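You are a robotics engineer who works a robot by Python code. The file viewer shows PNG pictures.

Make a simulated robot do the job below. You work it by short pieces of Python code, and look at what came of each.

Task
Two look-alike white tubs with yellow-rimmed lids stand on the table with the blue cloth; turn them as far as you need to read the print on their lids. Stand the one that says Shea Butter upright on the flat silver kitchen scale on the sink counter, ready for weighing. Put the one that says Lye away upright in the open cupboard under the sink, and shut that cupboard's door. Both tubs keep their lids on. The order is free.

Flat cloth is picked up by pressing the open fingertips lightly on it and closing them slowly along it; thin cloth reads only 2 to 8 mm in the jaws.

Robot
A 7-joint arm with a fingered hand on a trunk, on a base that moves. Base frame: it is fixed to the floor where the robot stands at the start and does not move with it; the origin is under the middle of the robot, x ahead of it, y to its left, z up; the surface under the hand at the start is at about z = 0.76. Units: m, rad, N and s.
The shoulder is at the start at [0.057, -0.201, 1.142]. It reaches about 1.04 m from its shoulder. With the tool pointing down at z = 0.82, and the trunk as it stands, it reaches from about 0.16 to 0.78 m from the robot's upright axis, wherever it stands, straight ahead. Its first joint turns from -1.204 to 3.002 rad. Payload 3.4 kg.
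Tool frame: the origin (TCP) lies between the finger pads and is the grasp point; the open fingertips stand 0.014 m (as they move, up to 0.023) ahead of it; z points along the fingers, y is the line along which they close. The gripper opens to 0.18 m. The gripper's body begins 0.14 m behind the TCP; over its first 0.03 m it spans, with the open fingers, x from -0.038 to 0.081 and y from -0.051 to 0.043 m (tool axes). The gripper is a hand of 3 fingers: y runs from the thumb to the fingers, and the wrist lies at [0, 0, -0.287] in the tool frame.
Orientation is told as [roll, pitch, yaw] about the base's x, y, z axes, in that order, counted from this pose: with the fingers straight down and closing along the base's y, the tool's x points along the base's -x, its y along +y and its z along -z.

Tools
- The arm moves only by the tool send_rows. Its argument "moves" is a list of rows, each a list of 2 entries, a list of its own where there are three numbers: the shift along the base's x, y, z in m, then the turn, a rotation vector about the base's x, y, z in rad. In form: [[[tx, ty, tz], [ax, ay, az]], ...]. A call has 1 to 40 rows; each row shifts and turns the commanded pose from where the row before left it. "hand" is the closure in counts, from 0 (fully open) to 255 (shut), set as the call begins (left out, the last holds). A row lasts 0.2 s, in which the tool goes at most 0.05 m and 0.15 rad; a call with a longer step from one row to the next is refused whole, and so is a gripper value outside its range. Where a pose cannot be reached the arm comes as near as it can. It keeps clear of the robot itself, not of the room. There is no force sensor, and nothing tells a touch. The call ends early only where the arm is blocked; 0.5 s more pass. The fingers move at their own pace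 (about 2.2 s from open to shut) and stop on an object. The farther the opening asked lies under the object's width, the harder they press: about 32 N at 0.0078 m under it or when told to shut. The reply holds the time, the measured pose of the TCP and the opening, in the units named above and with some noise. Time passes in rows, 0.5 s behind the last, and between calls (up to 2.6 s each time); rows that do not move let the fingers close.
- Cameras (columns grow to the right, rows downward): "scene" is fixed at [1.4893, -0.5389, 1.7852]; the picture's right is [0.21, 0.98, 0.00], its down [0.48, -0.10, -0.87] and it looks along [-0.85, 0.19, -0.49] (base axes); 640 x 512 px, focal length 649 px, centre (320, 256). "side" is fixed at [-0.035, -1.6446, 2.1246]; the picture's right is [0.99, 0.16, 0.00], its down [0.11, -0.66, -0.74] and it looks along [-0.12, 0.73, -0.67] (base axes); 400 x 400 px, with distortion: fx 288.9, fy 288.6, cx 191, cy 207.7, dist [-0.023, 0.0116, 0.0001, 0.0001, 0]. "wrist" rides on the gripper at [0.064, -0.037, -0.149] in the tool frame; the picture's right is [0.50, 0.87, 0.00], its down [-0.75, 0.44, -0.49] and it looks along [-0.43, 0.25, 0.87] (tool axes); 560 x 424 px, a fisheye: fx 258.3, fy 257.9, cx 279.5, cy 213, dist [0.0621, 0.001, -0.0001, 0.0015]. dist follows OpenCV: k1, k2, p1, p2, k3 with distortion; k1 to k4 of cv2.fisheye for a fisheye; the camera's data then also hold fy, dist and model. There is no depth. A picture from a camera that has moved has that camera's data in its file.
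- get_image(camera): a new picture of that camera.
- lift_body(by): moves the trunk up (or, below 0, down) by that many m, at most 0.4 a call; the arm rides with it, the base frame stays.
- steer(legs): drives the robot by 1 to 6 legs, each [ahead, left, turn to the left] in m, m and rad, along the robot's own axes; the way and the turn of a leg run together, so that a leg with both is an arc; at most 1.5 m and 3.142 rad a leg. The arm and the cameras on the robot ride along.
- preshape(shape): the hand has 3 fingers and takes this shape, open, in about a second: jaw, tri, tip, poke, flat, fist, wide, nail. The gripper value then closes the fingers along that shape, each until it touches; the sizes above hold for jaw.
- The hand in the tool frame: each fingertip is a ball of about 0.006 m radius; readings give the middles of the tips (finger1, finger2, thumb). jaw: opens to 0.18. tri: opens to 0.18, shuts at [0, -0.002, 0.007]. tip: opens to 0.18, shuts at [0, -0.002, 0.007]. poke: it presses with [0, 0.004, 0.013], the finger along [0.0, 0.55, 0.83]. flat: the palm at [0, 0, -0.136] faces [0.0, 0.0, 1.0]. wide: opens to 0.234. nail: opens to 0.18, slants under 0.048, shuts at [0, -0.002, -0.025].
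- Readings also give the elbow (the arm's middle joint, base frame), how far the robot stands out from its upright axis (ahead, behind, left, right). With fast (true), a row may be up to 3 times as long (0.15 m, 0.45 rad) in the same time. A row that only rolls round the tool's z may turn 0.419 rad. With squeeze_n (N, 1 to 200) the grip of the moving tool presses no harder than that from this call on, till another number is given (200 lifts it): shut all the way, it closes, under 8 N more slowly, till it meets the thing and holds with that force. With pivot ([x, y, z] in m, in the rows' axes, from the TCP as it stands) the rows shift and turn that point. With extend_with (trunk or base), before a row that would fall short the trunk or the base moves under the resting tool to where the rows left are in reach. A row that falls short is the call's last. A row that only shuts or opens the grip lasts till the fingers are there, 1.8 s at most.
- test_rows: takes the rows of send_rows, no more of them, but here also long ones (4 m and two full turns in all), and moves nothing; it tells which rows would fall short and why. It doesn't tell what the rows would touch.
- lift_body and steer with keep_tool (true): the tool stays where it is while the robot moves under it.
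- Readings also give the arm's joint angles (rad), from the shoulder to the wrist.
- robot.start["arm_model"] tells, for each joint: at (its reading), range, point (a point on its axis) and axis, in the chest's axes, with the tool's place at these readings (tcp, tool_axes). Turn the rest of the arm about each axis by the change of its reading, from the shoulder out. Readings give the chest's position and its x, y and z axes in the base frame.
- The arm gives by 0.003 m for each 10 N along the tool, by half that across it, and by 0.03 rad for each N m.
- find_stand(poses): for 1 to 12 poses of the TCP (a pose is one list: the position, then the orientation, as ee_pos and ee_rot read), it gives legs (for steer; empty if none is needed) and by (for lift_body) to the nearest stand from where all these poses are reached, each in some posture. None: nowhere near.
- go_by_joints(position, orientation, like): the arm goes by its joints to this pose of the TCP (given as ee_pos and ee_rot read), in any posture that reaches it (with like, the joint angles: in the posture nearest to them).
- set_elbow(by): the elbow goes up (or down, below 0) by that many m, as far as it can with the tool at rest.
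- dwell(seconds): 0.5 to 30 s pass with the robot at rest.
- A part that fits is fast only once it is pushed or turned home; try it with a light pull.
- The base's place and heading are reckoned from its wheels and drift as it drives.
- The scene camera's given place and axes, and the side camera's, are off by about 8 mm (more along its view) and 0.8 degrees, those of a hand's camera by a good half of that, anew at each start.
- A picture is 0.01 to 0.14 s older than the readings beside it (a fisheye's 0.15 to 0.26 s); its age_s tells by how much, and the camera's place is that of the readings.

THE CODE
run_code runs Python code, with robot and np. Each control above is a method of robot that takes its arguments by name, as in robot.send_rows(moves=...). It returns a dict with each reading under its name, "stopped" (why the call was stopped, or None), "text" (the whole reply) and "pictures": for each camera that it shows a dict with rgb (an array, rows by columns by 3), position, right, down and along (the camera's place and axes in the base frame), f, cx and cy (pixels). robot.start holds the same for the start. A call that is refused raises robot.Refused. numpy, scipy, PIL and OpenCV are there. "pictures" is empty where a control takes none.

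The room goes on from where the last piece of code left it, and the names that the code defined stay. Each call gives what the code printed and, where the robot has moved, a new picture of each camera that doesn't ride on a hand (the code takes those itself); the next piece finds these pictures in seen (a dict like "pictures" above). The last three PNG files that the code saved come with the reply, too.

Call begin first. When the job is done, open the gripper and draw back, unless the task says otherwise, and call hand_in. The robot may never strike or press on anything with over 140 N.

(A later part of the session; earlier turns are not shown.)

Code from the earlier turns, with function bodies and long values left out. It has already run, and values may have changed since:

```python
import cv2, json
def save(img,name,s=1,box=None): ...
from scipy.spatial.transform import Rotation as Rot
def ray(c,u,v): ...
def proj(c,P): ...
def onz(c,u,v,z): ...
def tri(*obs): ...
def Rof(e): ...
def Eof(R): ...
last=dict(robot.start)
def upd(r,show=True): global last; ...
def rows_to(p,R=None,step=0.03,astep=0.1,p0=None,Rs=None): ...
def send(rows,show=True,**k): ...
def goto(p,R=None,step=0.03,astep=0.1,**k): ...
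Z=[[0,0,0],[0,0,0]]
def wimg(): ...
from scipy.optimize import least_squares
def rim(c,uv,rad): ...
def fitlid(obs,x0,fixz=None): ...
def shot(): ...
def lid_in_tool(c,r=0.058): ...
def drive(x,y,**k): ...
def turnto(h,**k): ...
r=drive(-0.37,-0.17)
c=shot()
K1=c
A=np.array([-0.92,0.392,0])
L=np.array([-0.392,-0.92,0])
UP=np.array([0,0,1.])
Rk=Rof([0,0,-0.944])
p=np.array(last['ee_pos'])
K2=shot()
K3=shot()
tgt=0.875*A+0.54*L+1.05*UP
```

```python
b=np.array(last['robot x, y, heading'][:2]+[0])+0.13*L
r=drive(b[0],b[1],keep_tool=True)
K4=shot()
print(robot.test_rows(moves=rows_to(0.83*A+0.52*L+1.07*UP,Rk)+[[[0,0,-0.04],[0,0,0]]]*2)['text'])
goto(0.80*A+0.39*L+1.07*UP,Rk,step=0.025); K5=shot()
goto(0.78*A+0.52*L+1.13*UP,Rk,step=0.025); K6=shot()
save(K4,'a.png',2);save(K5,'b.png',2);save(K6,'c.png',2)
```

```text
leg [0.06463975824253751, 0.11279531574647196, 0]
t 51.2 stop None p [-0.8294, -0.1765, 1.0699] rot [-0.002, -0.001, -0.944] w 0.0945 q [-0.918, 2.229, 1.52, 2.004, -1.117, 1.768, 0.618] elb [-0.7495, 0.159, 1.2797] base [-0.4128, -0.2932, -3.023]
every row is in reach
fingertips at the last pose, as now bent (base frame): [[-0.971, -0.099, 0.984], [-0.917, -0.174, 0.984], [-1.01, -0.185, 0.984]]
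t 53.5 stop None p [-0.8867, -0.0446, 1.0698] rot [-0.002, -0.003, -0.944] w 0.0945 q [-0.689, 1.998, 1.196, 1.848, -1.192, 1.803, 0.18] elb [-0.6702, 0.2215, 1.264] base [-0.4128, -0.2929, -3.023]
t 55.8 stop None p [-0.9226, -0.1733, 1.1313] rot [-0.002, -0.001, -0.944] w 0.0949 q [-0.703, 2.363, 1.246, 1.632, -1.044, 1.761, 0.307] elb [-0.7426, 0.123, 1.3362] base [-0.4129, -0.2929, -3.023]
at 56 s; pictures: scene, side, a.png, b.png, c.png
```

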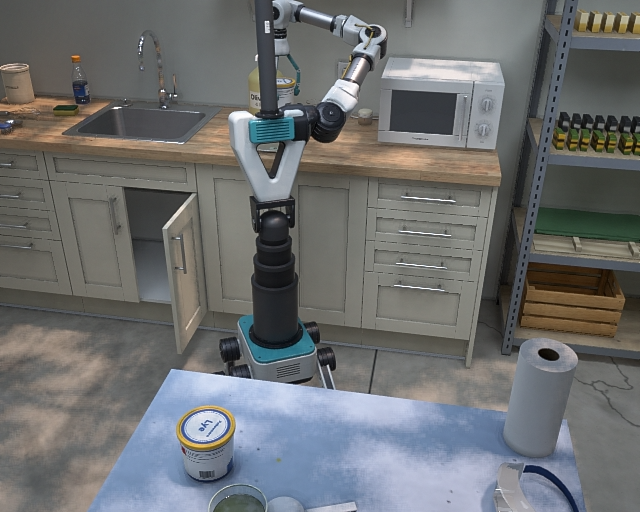

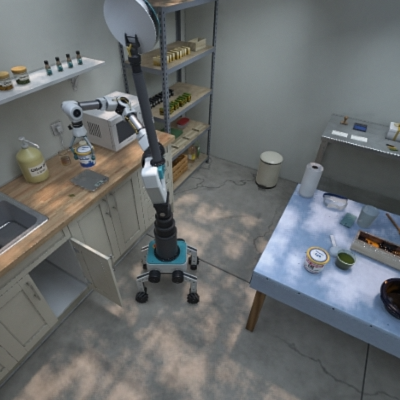

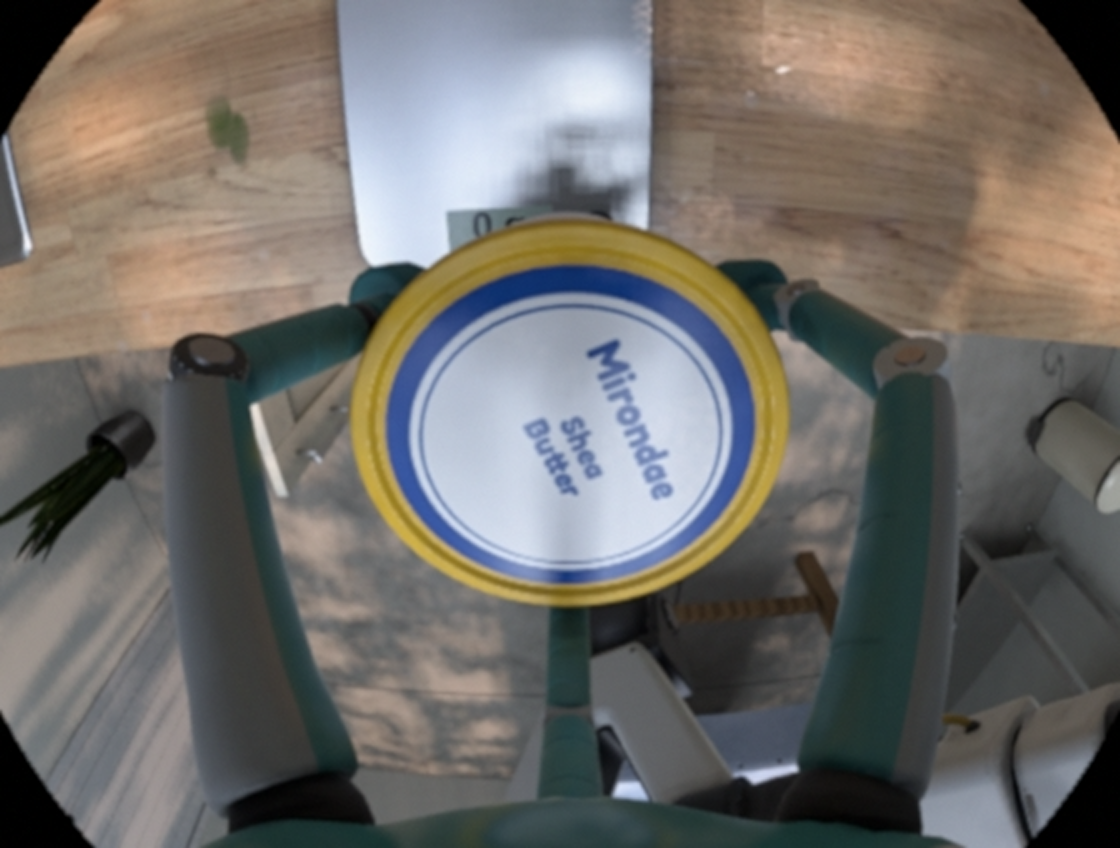

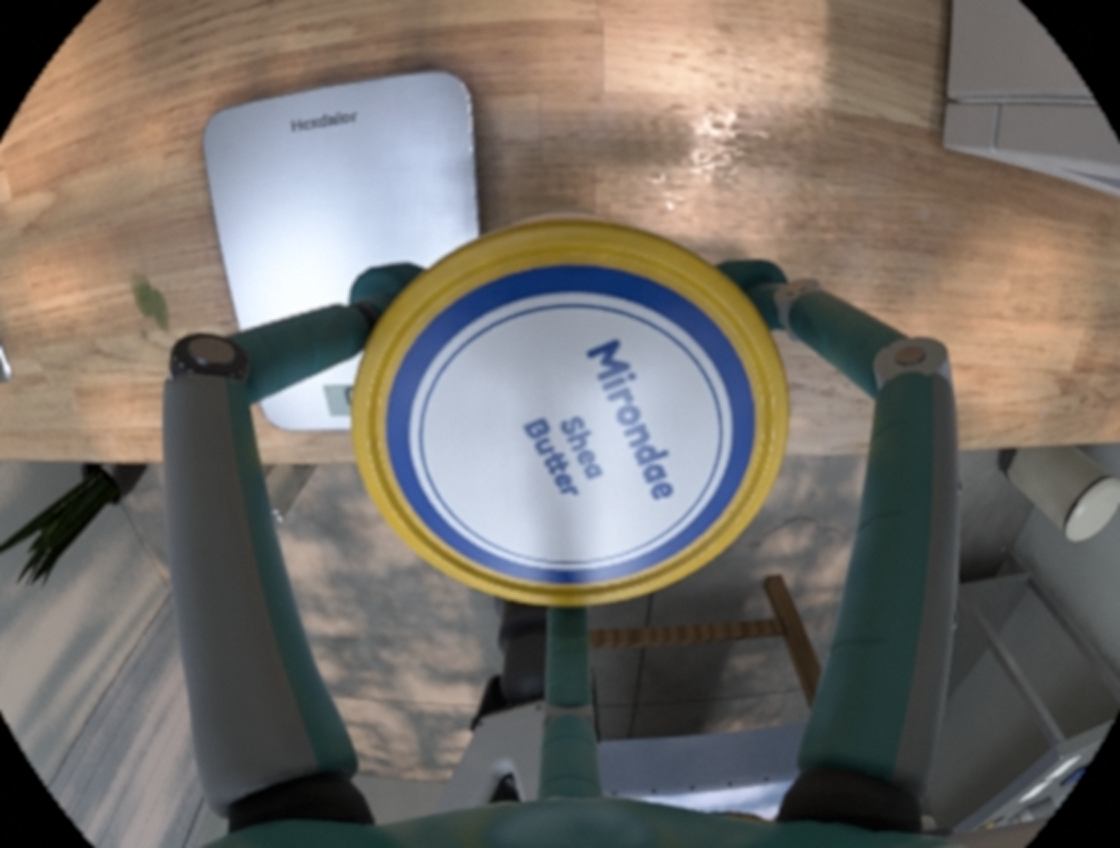

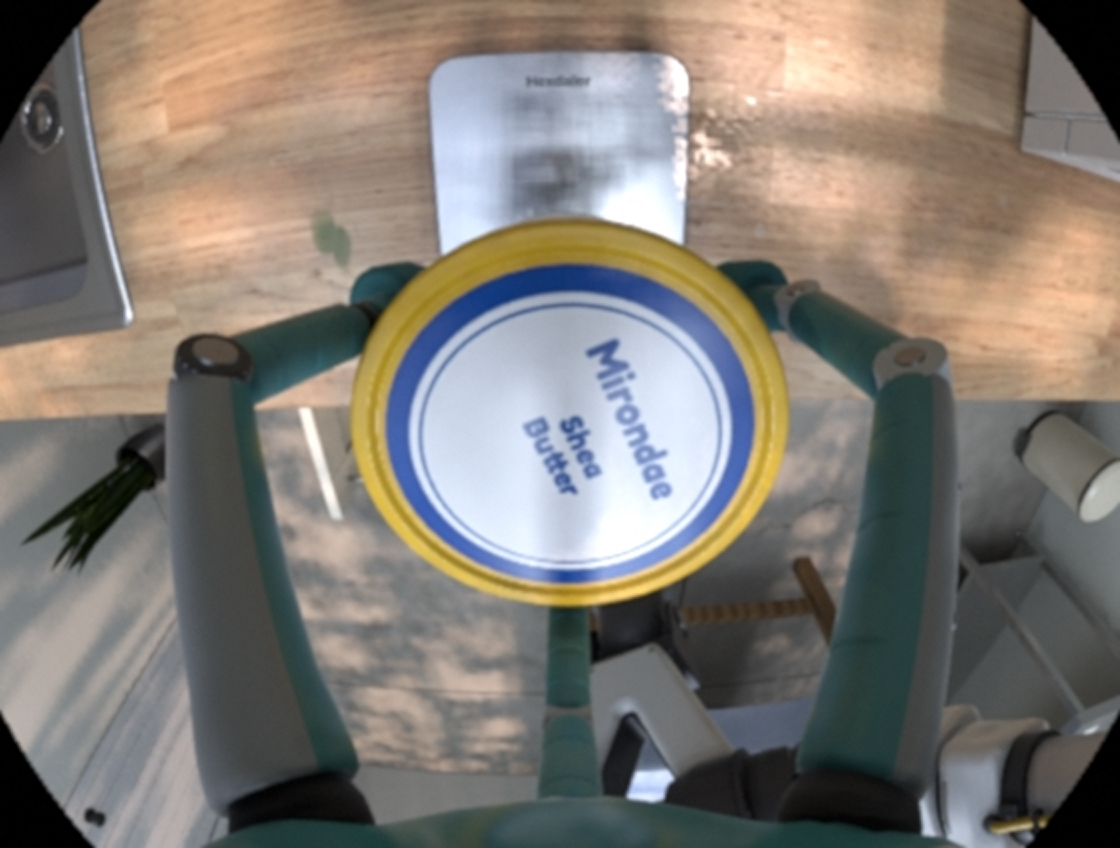

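```python
def al(p): return np.array([p@A,p@L,p[2]])
def T(*o):
    p,e=tri(*[(c,u/2-0.25,v/2-0.25) for c,u,v in o]); return al(p),e
print('logoL',T((K5,291,127),(K6,526,82),(K1,233,81)))
print('logoR',T((K5,357,116),(K6,591,81),(K1,294,68)))
print('disp',T((K5,323,385),(K4,447,211)))
print('leaf',T((K5,151,302),(K4,228,130),(K6,331,239)))
print('micro',T((K5,944,147),(K6,1021,150)))
for z in (0.915,0.92,0.925):
    print(z,np.array([al(onz(c,u/2-.25,v/2-.25,z))[:2] for c,u,v in ((K6,430,100),(K6,440,245),(K6,690,100),(K6,684,240),(K6,560,52),(K5,320,430),(K5,323,385))]).T)
```

```text
logoL (array([0.9036, 0.5409, 0.9224]), array([0.0008, 0.0002, 0.0006]))
logoR (array([0.9033, 0.5   , 0.9226]), array([0.0007, 0.0003, 0.0004]))
disp (array([0.7414, 0.5469, 0.927 ]), array([0.0001, 0.0001]))
leaf (array([0.8067, 0.6905, 0.9057]), array([0.0009, 0.0009, 0.0009]))
micro (array([0.8988, 0.1477, 0.9154]), array([0.0006, 0.0006]))
0.915 [[0.8971 0.7971 0.8942 0.7978 0.924  0.7006 0.736 ]
 [0.6051 0.6058 0.4345 0.4346 0.5193 0.5649 0.5535]]
0.92 [[0.8965 0.7979 0.8936 0.7986 0.9231 0.7034 0.7383]
 [0.6039 0.6046 0.4357 0.4358 0.5194 0.562  0.5508]]
0.925 [[0.896  0.7987 0.8931 0.7994 0.9221 0.7063 0.7406]
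 [0.6028 0.6035 0.4369 0.437  0.5194 0.5591 0.548 ]]
at 56 s; pictures: none, as the robot has not moved
```

```python
PS=0.825*A+0.52*L
PS=PS/ (A@A)
goto(PS+1.06*UP,Rk,step=0.02)
goto(PS+1.008*UP,Rk,step=0.01)
c=shot(); print(al(c['tcp']),lid_in_tool(c)); save(c,'w.png',2)
D=robot.get_image(camera='side')['pictures']['side']; save(D,'a.png',8,(50,130,140,210))
```

```text
t 57.9 stop None p [-0.9622, -0.1552, 1.0607] rot [0.008, 0.002, -0.945] w 0.0949 q [-0.801, 2.337, 1.183, 1.621, -1.138, 1.66, 0.236] elb [-0.7557, 0.1307, 1.3055] base [-0.4129, -0.2929, -3.023]
t 59.6 stop None p [-0.9635, -0.1569, 1.0068] rot [-0.002, 0.003, -0.945] w 0.0949 q [-0.866, 2.306, 1.157, 1.695, -1.199, 1.56, 0.267] elb [-0.7641, 0.1404, 1.2875] base [-0.4128, -0.2929, -3.023]
[0.8247 0.5218 1.0068] (array([ 0.0046,  0.0007, -0.0353, -0.0184,  0.0259]), np.float64(0.00039098892780858565))
at 60 s; pictures: scene, side, w.png, a.png
```

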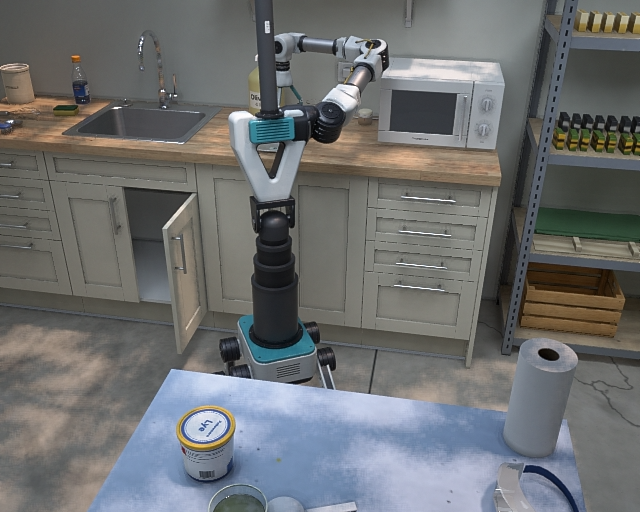

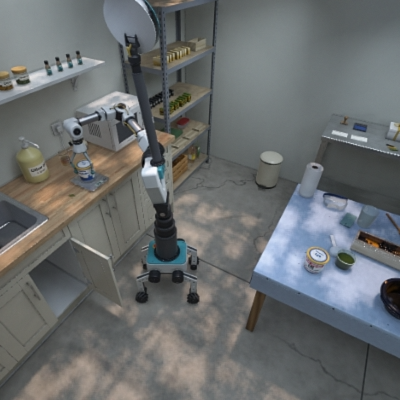

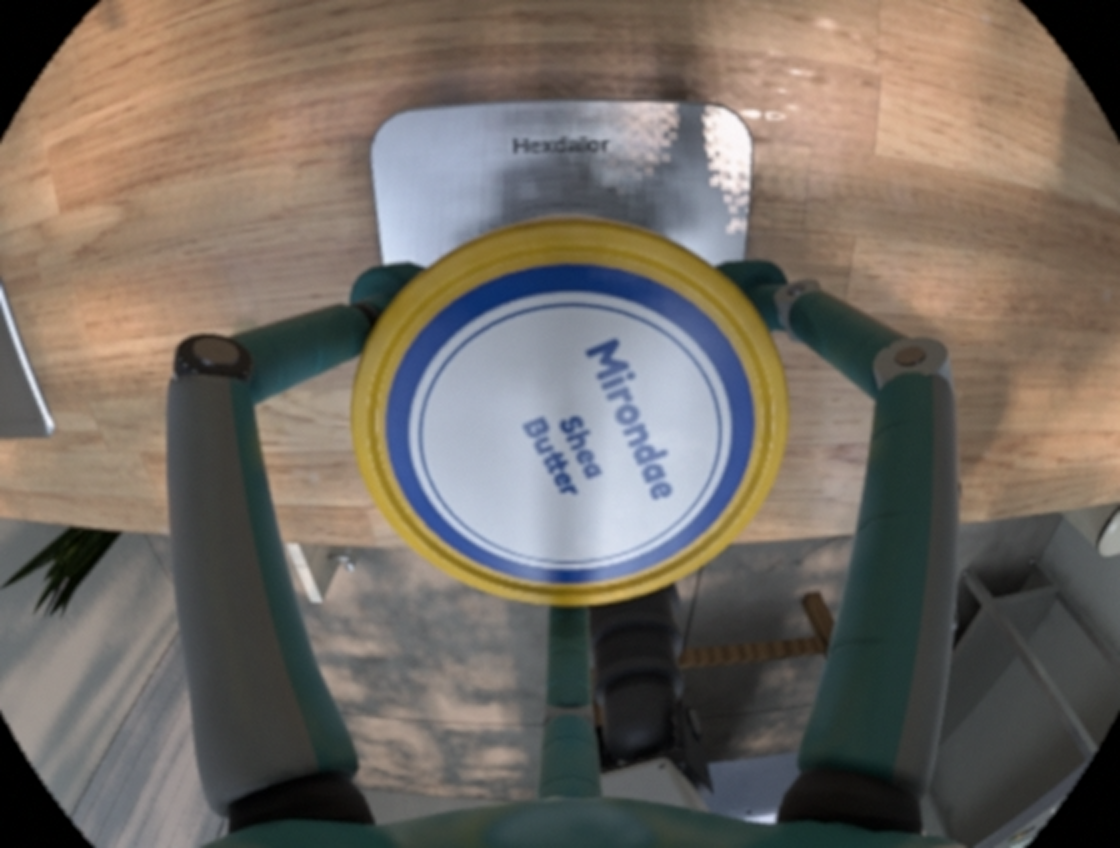

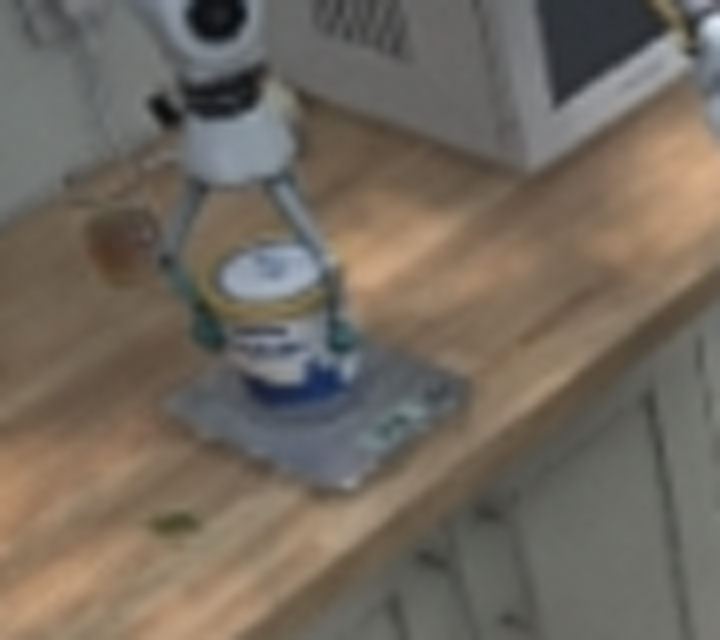

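```python
def gray(c): return cv2.cvtColor(c['rgb'],cv2.COLOR_RGB2GRAY).astype(np.float32)
def track(c0,c1,box,m=14):
    s=4
    def hp(g): return cv2.resize(g-cv2.GaussianBlur(g,(0,0),4),None,fx=s,fy=s,interpolation=cv2.INTER_CUBIC)
    g0=hp(gray(c0));g1=hp(gray(c1));x0,y0,x1,y1=box
    t=g0[y0*s:y1*s,x0*s:x1*s]; im=g1[(y0-m)*s:(y1+m)*s,(x0-m)*s:(x1+m)*s]
    r=cv2.matchTemplate(im,t,cv2.TM_CCOEFF_NORMED); _,v,_,loc=cv2.minMaxLoc(r)
    return (loc[0]/s-m,loc[1]/s-m,round(v,2))
c0=c
for i in range(5):
    send([[[0,0,-0.0025],[0,0,0]]],show=False); c=shot()
    print(i,c['tcp'],last['ee_rot'],last['gripper_width'],'lid',track(c0,c,(255,165,340,255)),'logo',track(c0,c,(252,66,308,80)))
```

```text
0 [-0.9635 -0.1555  1.0048] [-0.002, 0.003, -0.945] 0.0949 lid (0.0, 0.0, 1.0) logo (0.25, 0.5, 0.98)
1 [-0.9645 -0.1559  1.001 ] [-0.002, 0.003, -0.945] 0.0949 lid (0.0, 0.0, 1.0) logo (-0.25, 1.0, 0.97)
2 [-0.964  -0.1559  1.0008] [-0.002, 0.003, -0.945] 0.0949 lid (0.0, 0.0, 1.0) logo (0.25, 0.5, 0.95)
3 [-0.9639 -0.1565  0.9972] [-0.002, 0.001, -0.945] 0.0948 lid (0.25, 0.0, 0.99) logo (-0.5, 1.25, 0.92)
4 [-0.9637 -0.1549  0.9955] [-0.002, 0.003, -0.945] 0.0948 lid (0.25, -0.25, 0.99) logo (0.0, 0.5, 0.87)
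at 65 s; pictures: scene, side
```

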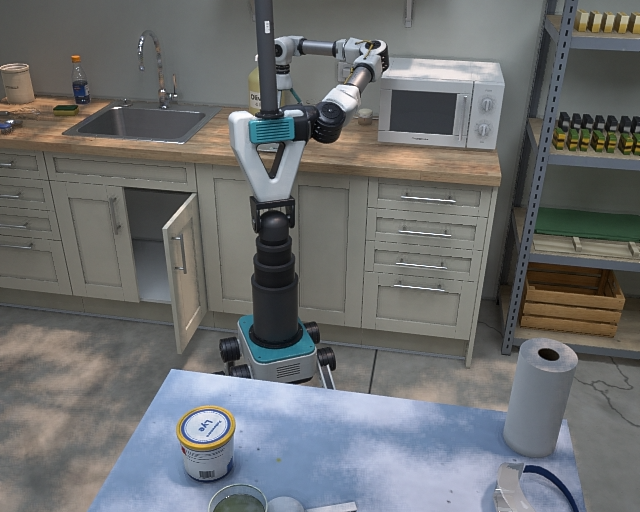

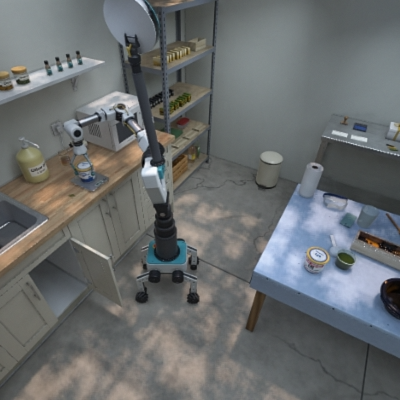

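```python
for i in range(2):
    send([[[0,0,-0.0025],[0,0,0]]],show=False); c=shot()
    print(i,c['tcp'],last['ee_rot'],last['gripper_width'],last['fingertips'],'lid',track(c0,c,(255,165,340,255)),'logo',track(c0,c,(252,66,308,80)))
save(c,'w.png',2)
D=robot.get_image(camera='side')['pictures']['side']; save(D,'a.png',8,(50,130,140,210))
```

```text
0 [-0.9633 -0.1565  0.9946] [-0.002, 0.003, -0.945] 0.0946 [[0.0476, 0.029, 0.0067], [-0.0458, 0.0297, 0.0071], [-0.0003, -0.0531, 0.0067]] lid (0.0, -0.25, 0.99) logo (-0.25, 0.0, 0.87)
1 [-0.9631 -0.1564  0.9943] [-0.007, 0.003, -0.944] 0.0946 [[0.0476, 0.029, 0.0067], [-0.0458, 0.0297, 0.0071], [-0.0003, -0.0531, 0.0067]] lid (-0.25, 0.0, 0.98) logo (-0.25, 0.0, 0.86)
at 67 s; pictures: scene, side, w.png, a.png
```

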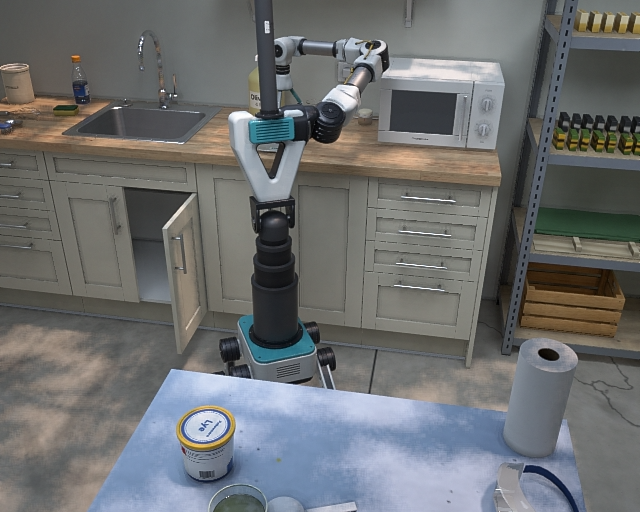

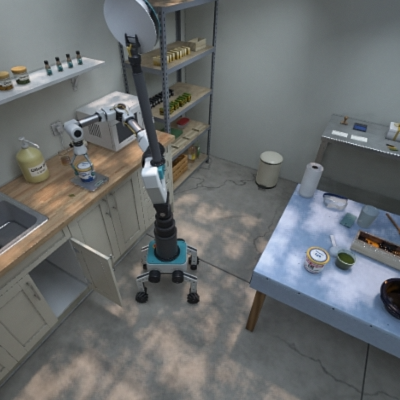

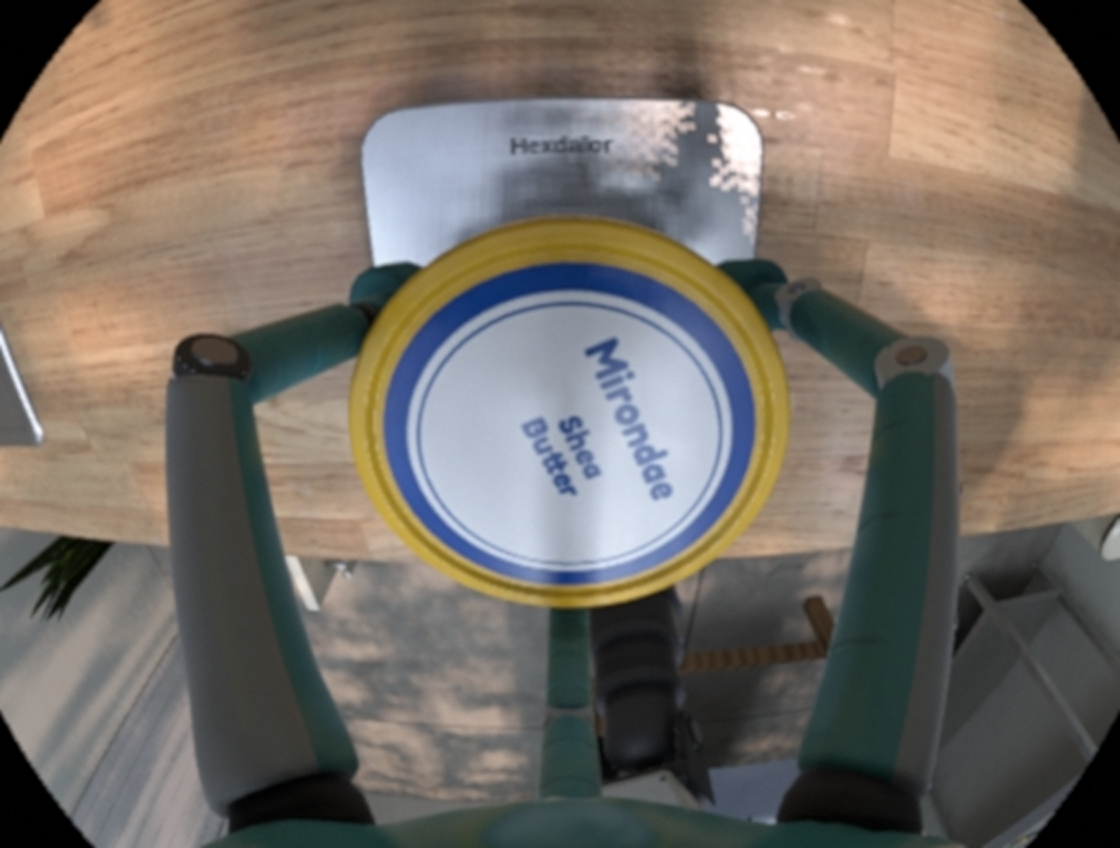

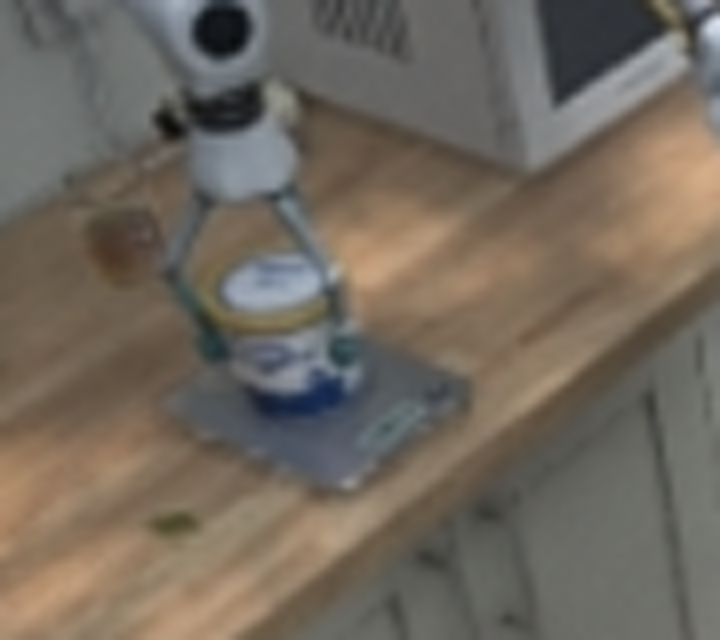

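```python
send([[[0,0,0.002],[0,0,0]]],show=False)
r=send([Z]*7,hand=0)
p=np.array(last['ee_pos'])
goto(p+0.13*UP,None,step=0.02)
goto(0.72*A+0.42*L+1.15*UP,Rk,step=0.03)
c=shot(); save(c,'w.png',2); K7=c
D=robot.get_image(camera='side')['pictures']['side']; save(D,'a.png',8,(50,130,140,210))
```

```text
t 70.6 stop None p [-0.9634, -0.1559, 0.9914] rot [-0.003, 0.002, -0.946] w 0.18 q [-0.878, 2.302, 1.138, 1.707, -1.21, 1.531, 0.269] elb [-0.763, 0.1389, 1.2865] base [-0.4128, -0.2929, -3.023]
t 72.6 stop None p [-0.9644, -0.1552, 1.1219] rot [-0.003, 0.002, -0.946] w 0.18 q [-0.75, 2.368, 1.232, 1.527, -1.098, 1.761, 0.204] elb [-0.7499, 0.1176, 1.3323] base [-0.4127, -0.2929, -3.023]
t 74.2 stop None p [-0.8256, -0.104, 1.1484] rot [-0.005, 0.002, -0.946] w 0.18 q [-0.497, 2.131, 1.199, 1.897, -0.974, 1.843, 0.365] elb [-0.6669, 0.1931, 1.3273] base [-0.4126, -0.2929, -3.023]
at 75 s; pictures: scene, side, w.png, a.png
```

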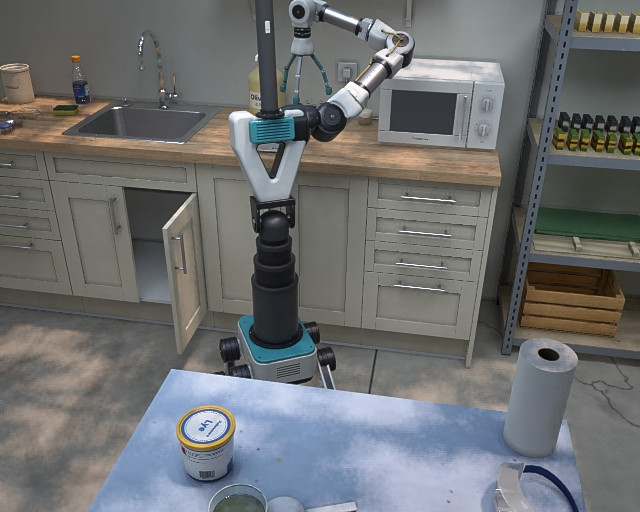

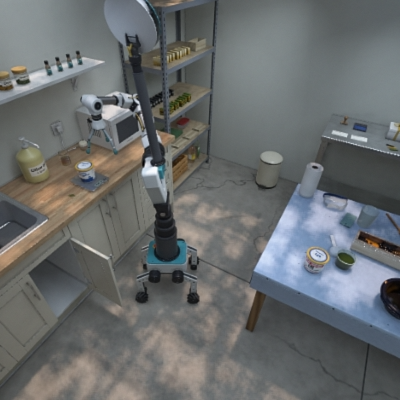

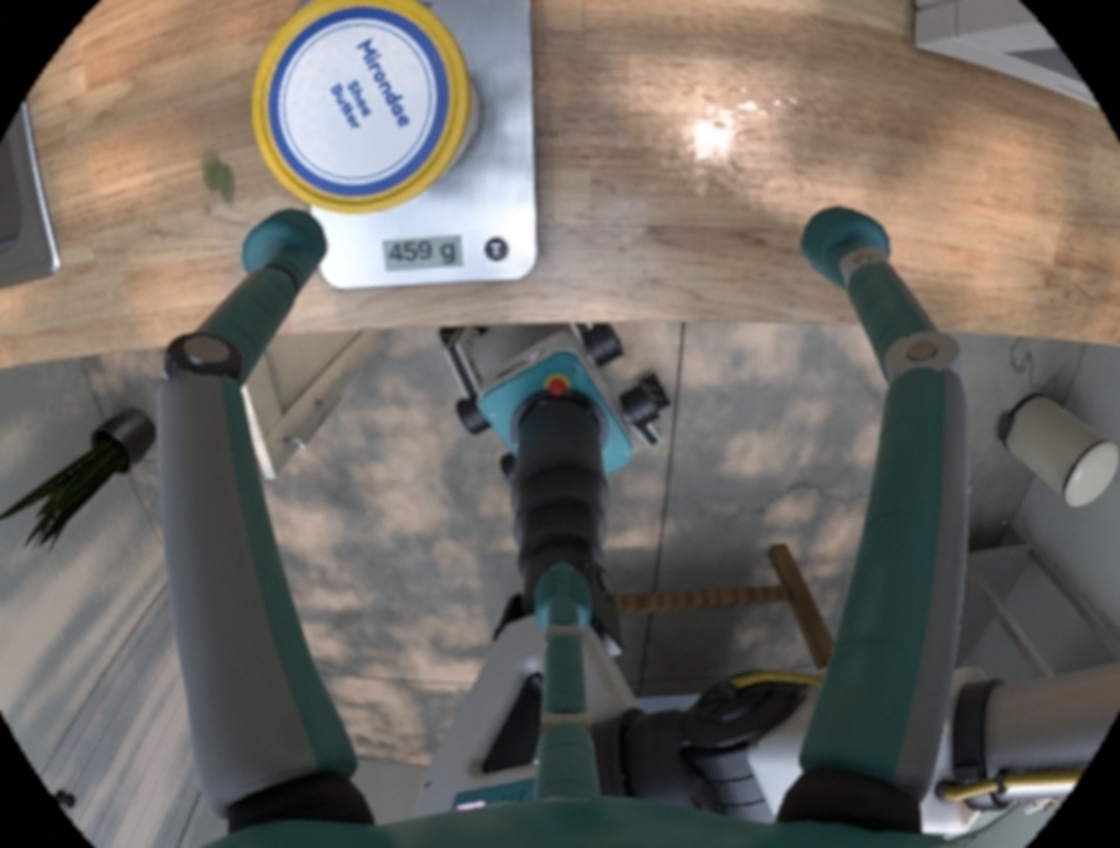

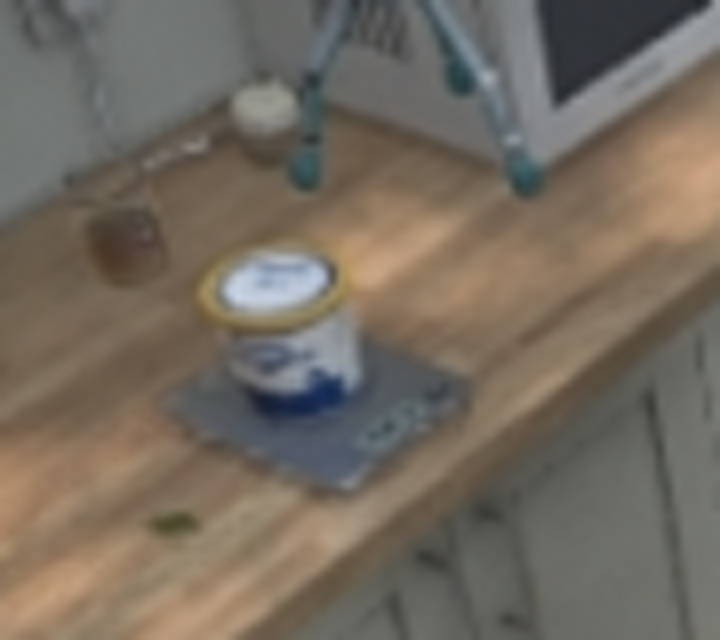

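```python
TH=np.arctan2(A[1],A[0]); A=np.array([np.cos(TH),np.sin(TH),0]);L=np.array([-np.sin(TH),np.cos(TH),0])
def W_(a,l,z=0): return a*A+l*L+z*UP
def base_al(): 
    b=last['robot x, y, heading']; return al(np.array([b[0],b[1],0]))[:2],(b[2]-TH+np.pi)%(2*np.pi)-np.pi
def drive_al(a,l,**k):
    p=W_(a,l); r=drive(p[0],p[1],**k); print('base al',base_al()); return r
drive_al(0.02,0.35)
turnto(TH); print(base_al())
```

```text
leg [-0.25288421978549447, 0.05153186246125736, 0]
t 77.4 stop None p [-0.5707, -0.13, 1.1504] rot [0.002, 0.002, -0.941] w 0.18 q [-0.499, 2.133, 1.197, 1.894, -0.972, 1.847, 0.363] elb [-0.4156, 0.1675, 1.3262] base [-0.1575, -0.3143, -3.027]
base al (array([0.0217, 0.3509]), np.float64(0.5173836026294412))
t 79.7 stop None p [-0.4272, 0.0505, 1.1504] rot [0.002, 0.002, -1.457] w 0.18 q [-0.499, 2.135, 1.197, 1.894, -0.972, 1.847, 0.363] elb [-0.1462, 0.2342, 1.3273] base [-0.1573, -0.3117, 2.748]
(array([0.0225, 0.3484]), np.float64(0.009198295449855287))
at 80 s; pictures: scene, side
```

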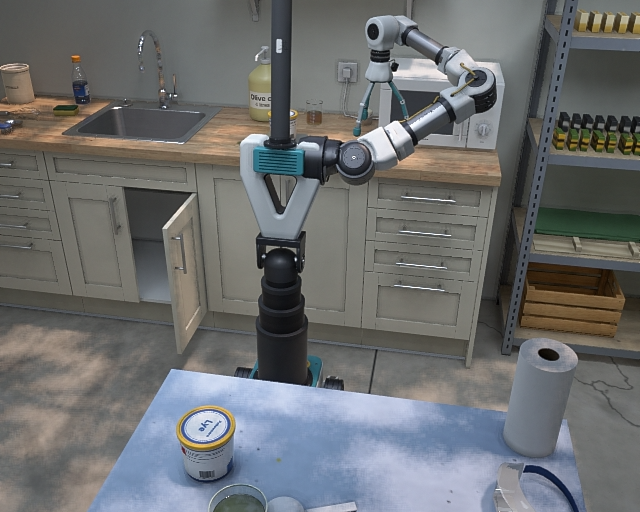

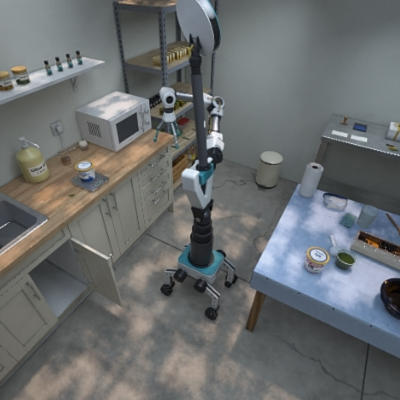

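```python
drive_al(-0.05,0.55)
drive_al(-0.08,1.25); print(last['text'])
c=shot(); save(c,'w.png',2)
```

```text
leg [-0.07067159353265197, 0.20224415385555033, 0]
t 81.7 stop None p [-0.4372, -0.155, 1.149] rot [0.0, 0.0, -1.457] w 0.18 q [-0.499, 2.131, 1.196, 1.894, -0.974, 1.848, 0.361] elb [-0.1542, 0.0285, 1.3261] base [-0.1684, -0.523, 2.746]
base al (array([-0.0501,  0.5472]), np.float64(0.007198295449855063))
leg [-0.024853587571803965, 0.7030418247487344, 0]
t 86.4 stop None p [-0.6829, -0.8001, 1.1483] rot [0.0, -0.001, -1.457] w 0.18 q [-0.499, 2.126, 1.196, 1.894, -0.974, 1.85, 0.358] elb [-0.4, -0.6214, 1.3237] base [-0.4172, -1.1695, 2.746]
base al (array([-0.0746,  1.2394]), np.float64(0.007198295449855063))
t: 86.4
ee_pos: [-0.6829, -0.8001, 1.1483]
ee_rot: [0.0, -0.001, -1.457]
gripper_width: 0.18
shape: jaw
fingertips: [[0.0839, 0.0487, 0.0068], [-0.0843, 0.0472, 0.007], [0.0006, -0.0963, 0.0076]]
joint angles: [-0.499, 2.126, 1.196, 1.894, -0.974, 1.85, 0.358]
elbow: [-0.4, -0.6214, 1.3237]
trunk travel left (down, up): [-0.254, 0.289]
robot x, y, heading: [-0.4172, -1.1695, 2.746]
stands out: [0.493, 0.282, 0.271, 0.601]
chest position: [-0.4486, -1.1469, 1.1479]
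chest axes: [[-0.9166, 0.3808, -0.1216], [-0.3844, -0.9231, 0.0065], [-0.1098, 0.0527, 0.9926]]
at 87 s; pictures: scene, side, w.png
```

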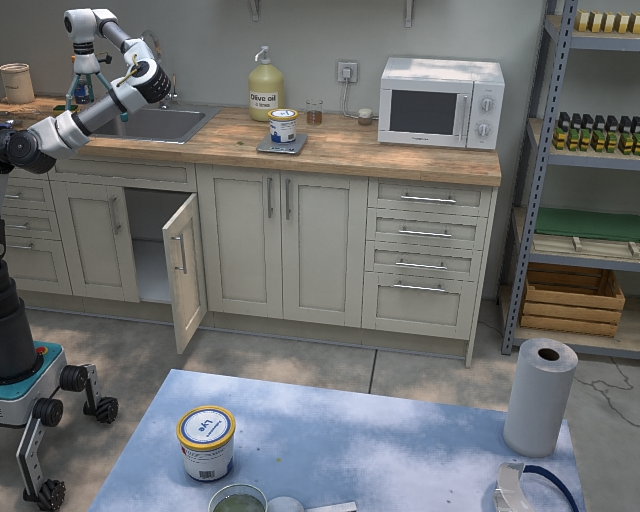

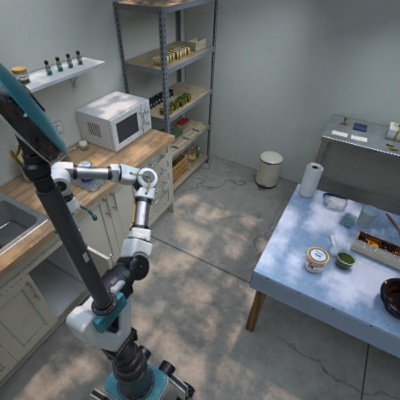

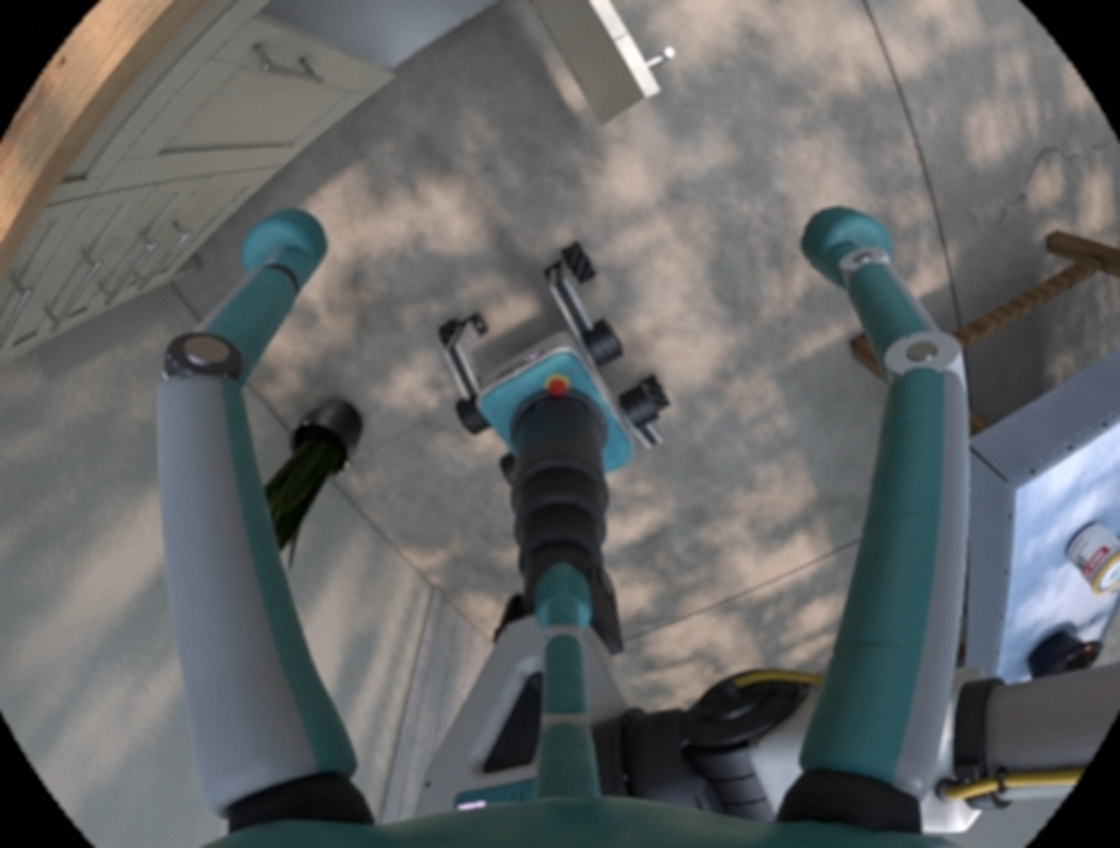

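```python
AM=robot.start['arm_model']; QA=np.array(AM['at']); QR=np.array(AM['range']); PT=np.array(AM['point']); AX=np.array(AM['axis']); AX/=np.linalg.norm(AX,axis=1)[:,None]
def fk(q,cp=None,ca=None):
    cp=np.array(last['chest position']) if cp is None else cp; Rc=(np.array(last['chest axes']) if ca is None else ca).T
    R=Rc.copy();t=cp.copy();pts=[]
    for i in range(7):
        pts.append(R@PT[i]+t)
        Ri=Rot.from_rotvec(AX[i]*(q[i]-QA[i])).as_matrix()
        t=t+R@(PT[i]-Ri@PT[i]);R=R@Ri
    return R@np.array(AM['tcp'])+t,R@np.array(AM['tool_axes']).T,np.array(pts)
p,R,pts=fk(last['joint angles']); print(p,Eof(R),pts,last['ee_pos'],last['ee_rot'])
r=upd(robot.lift_body(by=-0.25)); print(r['text'])
print(al(np.array(r['chest position'])),[al(np.array(x)) for x in r['chest axes']],base_al())
p,R,pts=fk(last['joint angles']); print(p,Eof(R),np.array([al(x) for x in pts]))
```

```text
[-0.6863 -0.813   1.1532] [ 0.0029  0.0113 -1.4555] [[-0.4207 -1.0349  1.1464]
 [-0.392  -0.9657  1.1466]
 [-0.3875 -0.862   1.1971]
 [-0.4056 -0.6253  1.3284]
 [-0.5106 -0.6502  1.3764]
 [-0.6867 -0.8164  1.4404]
 [-0.6867 -0.8157  1.3853]] [-0.6859, -0.8071, 1.1496] [0.006, 0.005, -1.454]
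t 90.6 stop None p [-0.6831, -0.8041, 0.8999] rot [0.004, -0.003, -1.455] w 0.18 q [0.559, 2.077, 0.761, 2.176, -0.726, 1.784, 0.401] elb [-0.4076, -0.6062, 1.0966] base [-0.4121, -1.1664, 2.751]
t: 90.6
ee_pos: [-0.6831, -0.8041, 0.8999]
ee_rot: [0.004, -0.003, -1.455]
gripper_width: 0.18
shape: jaw
fingertips: [[0.0839, 0.0487, 0.0068], [-0.0843, 0.0472, 0.007], [0.0006, -0.0963, 0.0076]]
joint angles: [0.559, 2.077, 0.761, 2.176, -0.726, 1.784, 0.401]
elbow: [-0.4076, -0.6062, 1.0966]
trunk travel left (down, up): [-0.004, 0.539]
robot x, y, heading: [-0.4121, -1.1664, 2.751]
stands out: [0.607, 0.279, 0.271, 0.616]
chest position: [-0.5697, -1.0998, 0.8973]
chest axes: [[-0.7709, 0.3182, -0.5518], [-0.3845, -0.9231, 0.0049], [-0.5078, 0.2159, 0.834]]
[0.093  1.2351 0.8973] [array([ 0.8339,  0.0094, -0.5518]), array([-0.0081,  0.9999,  0.0049]), array([0.5518, 0.0004, 0.834 ])] (array([-0.0781,  1.2346]), np.float64(0.012198295449854957))
[-0.6852 -0.8104  0.9025] [ 0.0054  0.0027 -1.4539] [[0.1096 1.1159 0.8877]
 [0.1105 1.041  0.8877]
 [0.1129 0.9401 0.9437]
 [0.1421 0.7156 1.0932]
 [0.2234 0.7873 1.14  ]
 [0.3136 1.0156 1.1897]
 [0.3135 1.0154 1.1347]]
at 91 s; pictures: scene, side
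```

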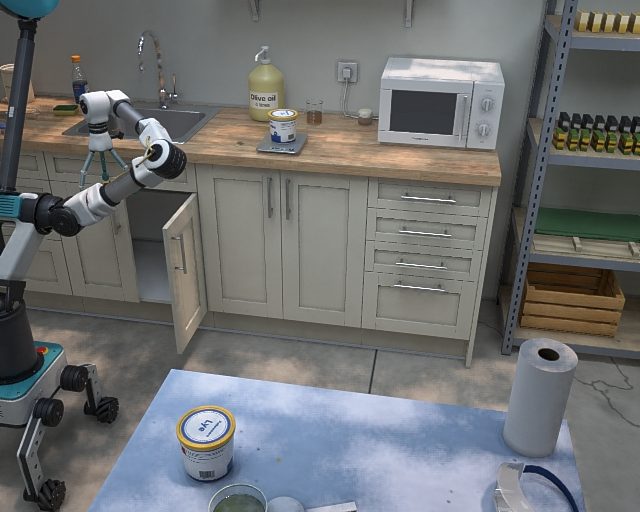

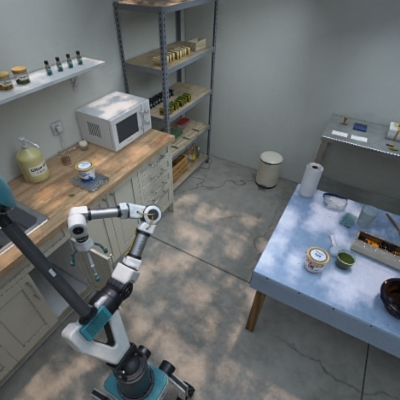

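```python
CPl=np.array([0.171,0.0,0.8973]); CAl=np.array([[0.834,0,-0.5518],[0,1,0],[0.5518,0,0.834]])
def ik(p,R,q0,cp,ca,elb=None,w=0.02):
    def res(q):
        P,Rr,pts=fk(q,cp,ca)
        r=[*(P-p),*(0.3*Rot.from_matrix(Rr@R.T).as_rotvec())]
        if elb is not None: r+=list(w*(pts[3]-elb))
        r+=list(0.0005*(q-q0))
        return r
    s=least_squares(res,np.clip(q0,QR[:,0]+.011,QR[:,1]-.011),bounds=(QR[:,0]+.01,QR[:,1]-.01))
    P,Rr,pts=fk(s.x,cp,ca); return s.x,np.linalg.norm(P-p),pts
# counter frame planning
for ba in (0.1,0.18):
  cp=CPl+np.array([ba,1.25,0])
  for elb in ([.5,1.05,.3],[.5,.8,.4],[.5,1.3,.4]):
    q,e,pts=ik(np.array([0.85,1.04,0.21]),Rof([0,0,-1.05]),np.array([0.5,1.2,0,1.0,0,-1,0]),cp,CAl,np.array(elb))
    print(ba,q,round(e,4),'elbow',pts[3])
```

```text
0.1 [ 1.0629  0.0387 -0.2333  1.0157  0.1463 -1.4774 -0.341 ] 0.0001 elbow [0.4923 1.0471 0.5619]
0.1 [ 1.1676  0.3488 -0.8379  1.1239  0.6643 -1.3699 -0.005 ] 0.0001 elbow [0.5091 0.9457 0.5928]
0.1 [ 1.1656 -0.2623  0.4209  0.891  -0.4391 -1.385  -0.6661] 0.0001 elbow [0.5175 1.1419 0.5913]
0.18 [ 0.8197  0.0275 -0.1722  1.3628  0.0717 -1.5908 -0.3554] 0.0 elbow [0.4879 1.0491 0.5221]
0.18 [ 0.9336  0.4309 -0.7284  1.4588  0.5559 -1.4674  0.0723] 0.0 elbow [0.5129 0.9131 0.561 ]
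0.18 [ 0.9448 -0.3614  0.4176  1.2563 -0.4591 -1.4813 -0.7737] 0.0 elbow [0.5231 1.1783 0.5576]
at 91 s; pictures: none, as the robot has not moved
```

```python
drive_al(-0.28,1.28)
upd(robot.lift_body(by=0.3)); r=upd(robot.lift_body(by=0.22)); print(r['text'])
cp=np.array(last['chest position']);ca=np.array(last['chest axes'])
ba,bl=base_al()[0]
tp=W_(ba+0.56,bl-0.2,0.92); Rt=Rof([0,0,TH-1.05])
q,e,pts=ik(tp,Rt,np.array([0.5,0.1,0,1.2,0,-1.5,-.3]),cp,ca,W_(ba+0.3,bl-0.22,0.9)); print(q,e,np.array([al(x) for x in pts]))
print(al(np.array(last['ee_pos'])))
```

```text
leg [-0.20133678734065405, 0.047867772292258186, 0]
t 92.5 stop None p [-0.5185, -0.9231, 0.8984] rot [0.0, 0.003, -1.455] w 0.18 q [0.56, 2.075, 0.761, 2.178, -0.731, 1.784, 0.401] elb [-0.2417, -0.7219, 1.0937] base [-0.2491, -1.2898, 2.749]
base al (array([-0.2764,  1.2842]), np.float64(0.010198295449855177))
t 96.8 stop None p [-0.5199, -0.9249, 1.1994] rot [-0.005, 0.004, -1.451] w 0.18 q [-0.024, 2.416, 0.421, 1.894, -0.705, 1.504, 0.014] elb [-0.1727, -0.8406, 1.486] base [-0.2492, -1.2899, 2.749]
t 100.2 stop None p [-0.5205, -0.924, 1.4184] rot [-0.005, 0.004, -1.451] w 0.18 q [-0.115, 2.482, 0.368, 1.848, -0.667, 1.457, -0.051] elb [-0.1642, -0.8627, 1.7235] base [-0.2492, -1.2899, 2.749]
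t: 100.2
ee_pos: [-0.5205, -0.924, 1.4184]
ee_rot: [-0.005, 0.004, -1.451]
gripper_width: 0.18
shape: jaw
fingertips: [[0.0839, 0.0487, 0.0068], [-0.0843, 0.0472, 0.007], [0.0006, -0.0963, 0.0076]]
joint angles: [-0.115, 2.482, 0.368, 1.848, -0.667, 1.457, -0.051]
elbow: [-0.1642, -0.8627, 1.7235]
trunk travel left (down, up): [-0.524, 0.018]
robot x, y, heading: [-0.2492, -1.2899, 2.749]
stands out: [0.482, 0.283, 0.262, 0.52]
chest position: [-0.2511, -1.283, 1.4167]
chest axes: [[-0.9241, 0.382, -0.0019], [-0.382, -0.9241, 0.0044], [0.0, 0.0048, 1.0]]
[ 0.4534  0.1641 -0.3228  1.6229  0.3119 -1.9971 -0.1496] 0.00010774181637097308 [[-0.2526  1.1596  1.4172]
 [-0.2518  1.0847  1.4174]
 [-0.2018  1.0662  1.3151]
 [-0.057   1.0334  1.088 ]
 [ 0.0547  1.0664  1.1072]
 [ 0.2837  1.0843  1.2071]
 [ 0.2836  1.0843  1.1521]]
[0.1166 1.0541 1.4184]
at 100 s; pictures: scene, side
```

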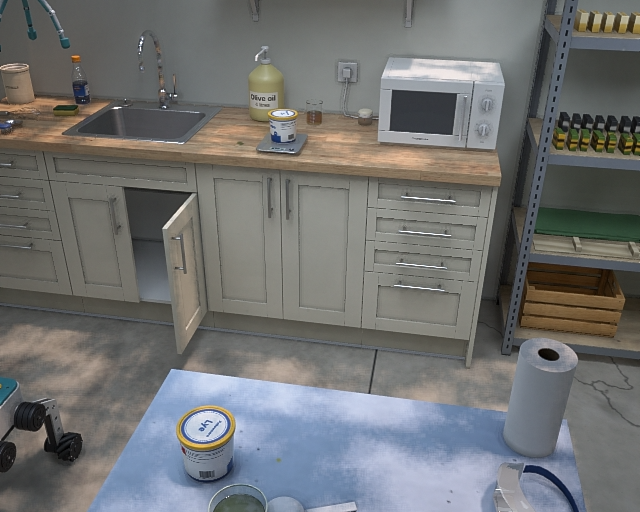

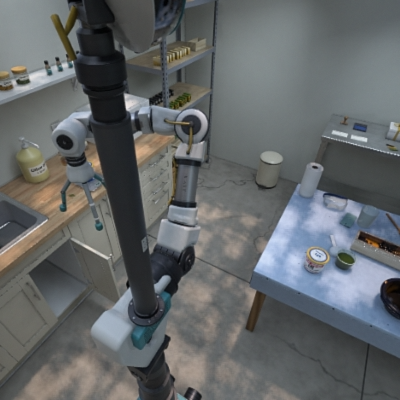

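```python
tp=W_(ba+0.58,bl-0.2,0.87)
q,e,pts=ik(tp,Rt,np.array([0.5,0.1,0,1.2,0,-1.5,-.3]),cp,ca,W_(ba+0.3,bl-0.22,0.9)); print(q,e)
try:
    r=upd(robot.go_by_joints(position=tp.tolist(),orientation=Eof(Rt).tolist(),like=q.tolist())); print(r['text'])
except robot.Refused as ex: print('refused',ex)
```

```text
[ 0.4606  0.055  -0.2262  1.4218  0.156  -1.8588 -0.2859] 1.2820087378324151e-05
t 108.0 stop None p [-0.704, -0.8782, 0.8708] rot [-0.002, 0.003, 1.692] w 0.18 q [0.457, 0.051, -0.227, 1.431, 0.148, -1.866, -0.284] elb [-0.3698, -1.0075, 1.088] base [-0.2492, -1.2899, 2.749]
t: 108.0
ee_pos: [-0.704, -0.8782, 0.8708]
ee_rot: [-0.002, 0.003, 1.692]
gripper_width: 0.18
shape: jaw
fingertips: [[0.0839, 0.0487, 0.0068], [-0.0843, 0.0472, 0.007], [0.0006, -0.0963, 0.0076]]
joint angles: [0.457, 0.051, -0.227, 1.431, 0.148, -1.866, -0.284]
elbow: [-0.3698, -1.0075, 1.088]
trunk travel left (down, up): [-0.524, 0.018]
robot x, y, heading: [-0.2492, -1.2899, 2.749]
stands out: [0.669, 0.283, 0.263, 0.278]
chest position: [-0.2516, -1.2849, 1.4189]
chest axes: [[-0.9241, 0.382, -0.0029], [-0.382, -0.9241, 0.0029], [-0.0016, 0.0037, 1.0]]
at 108 s; pictures: scene, side
```

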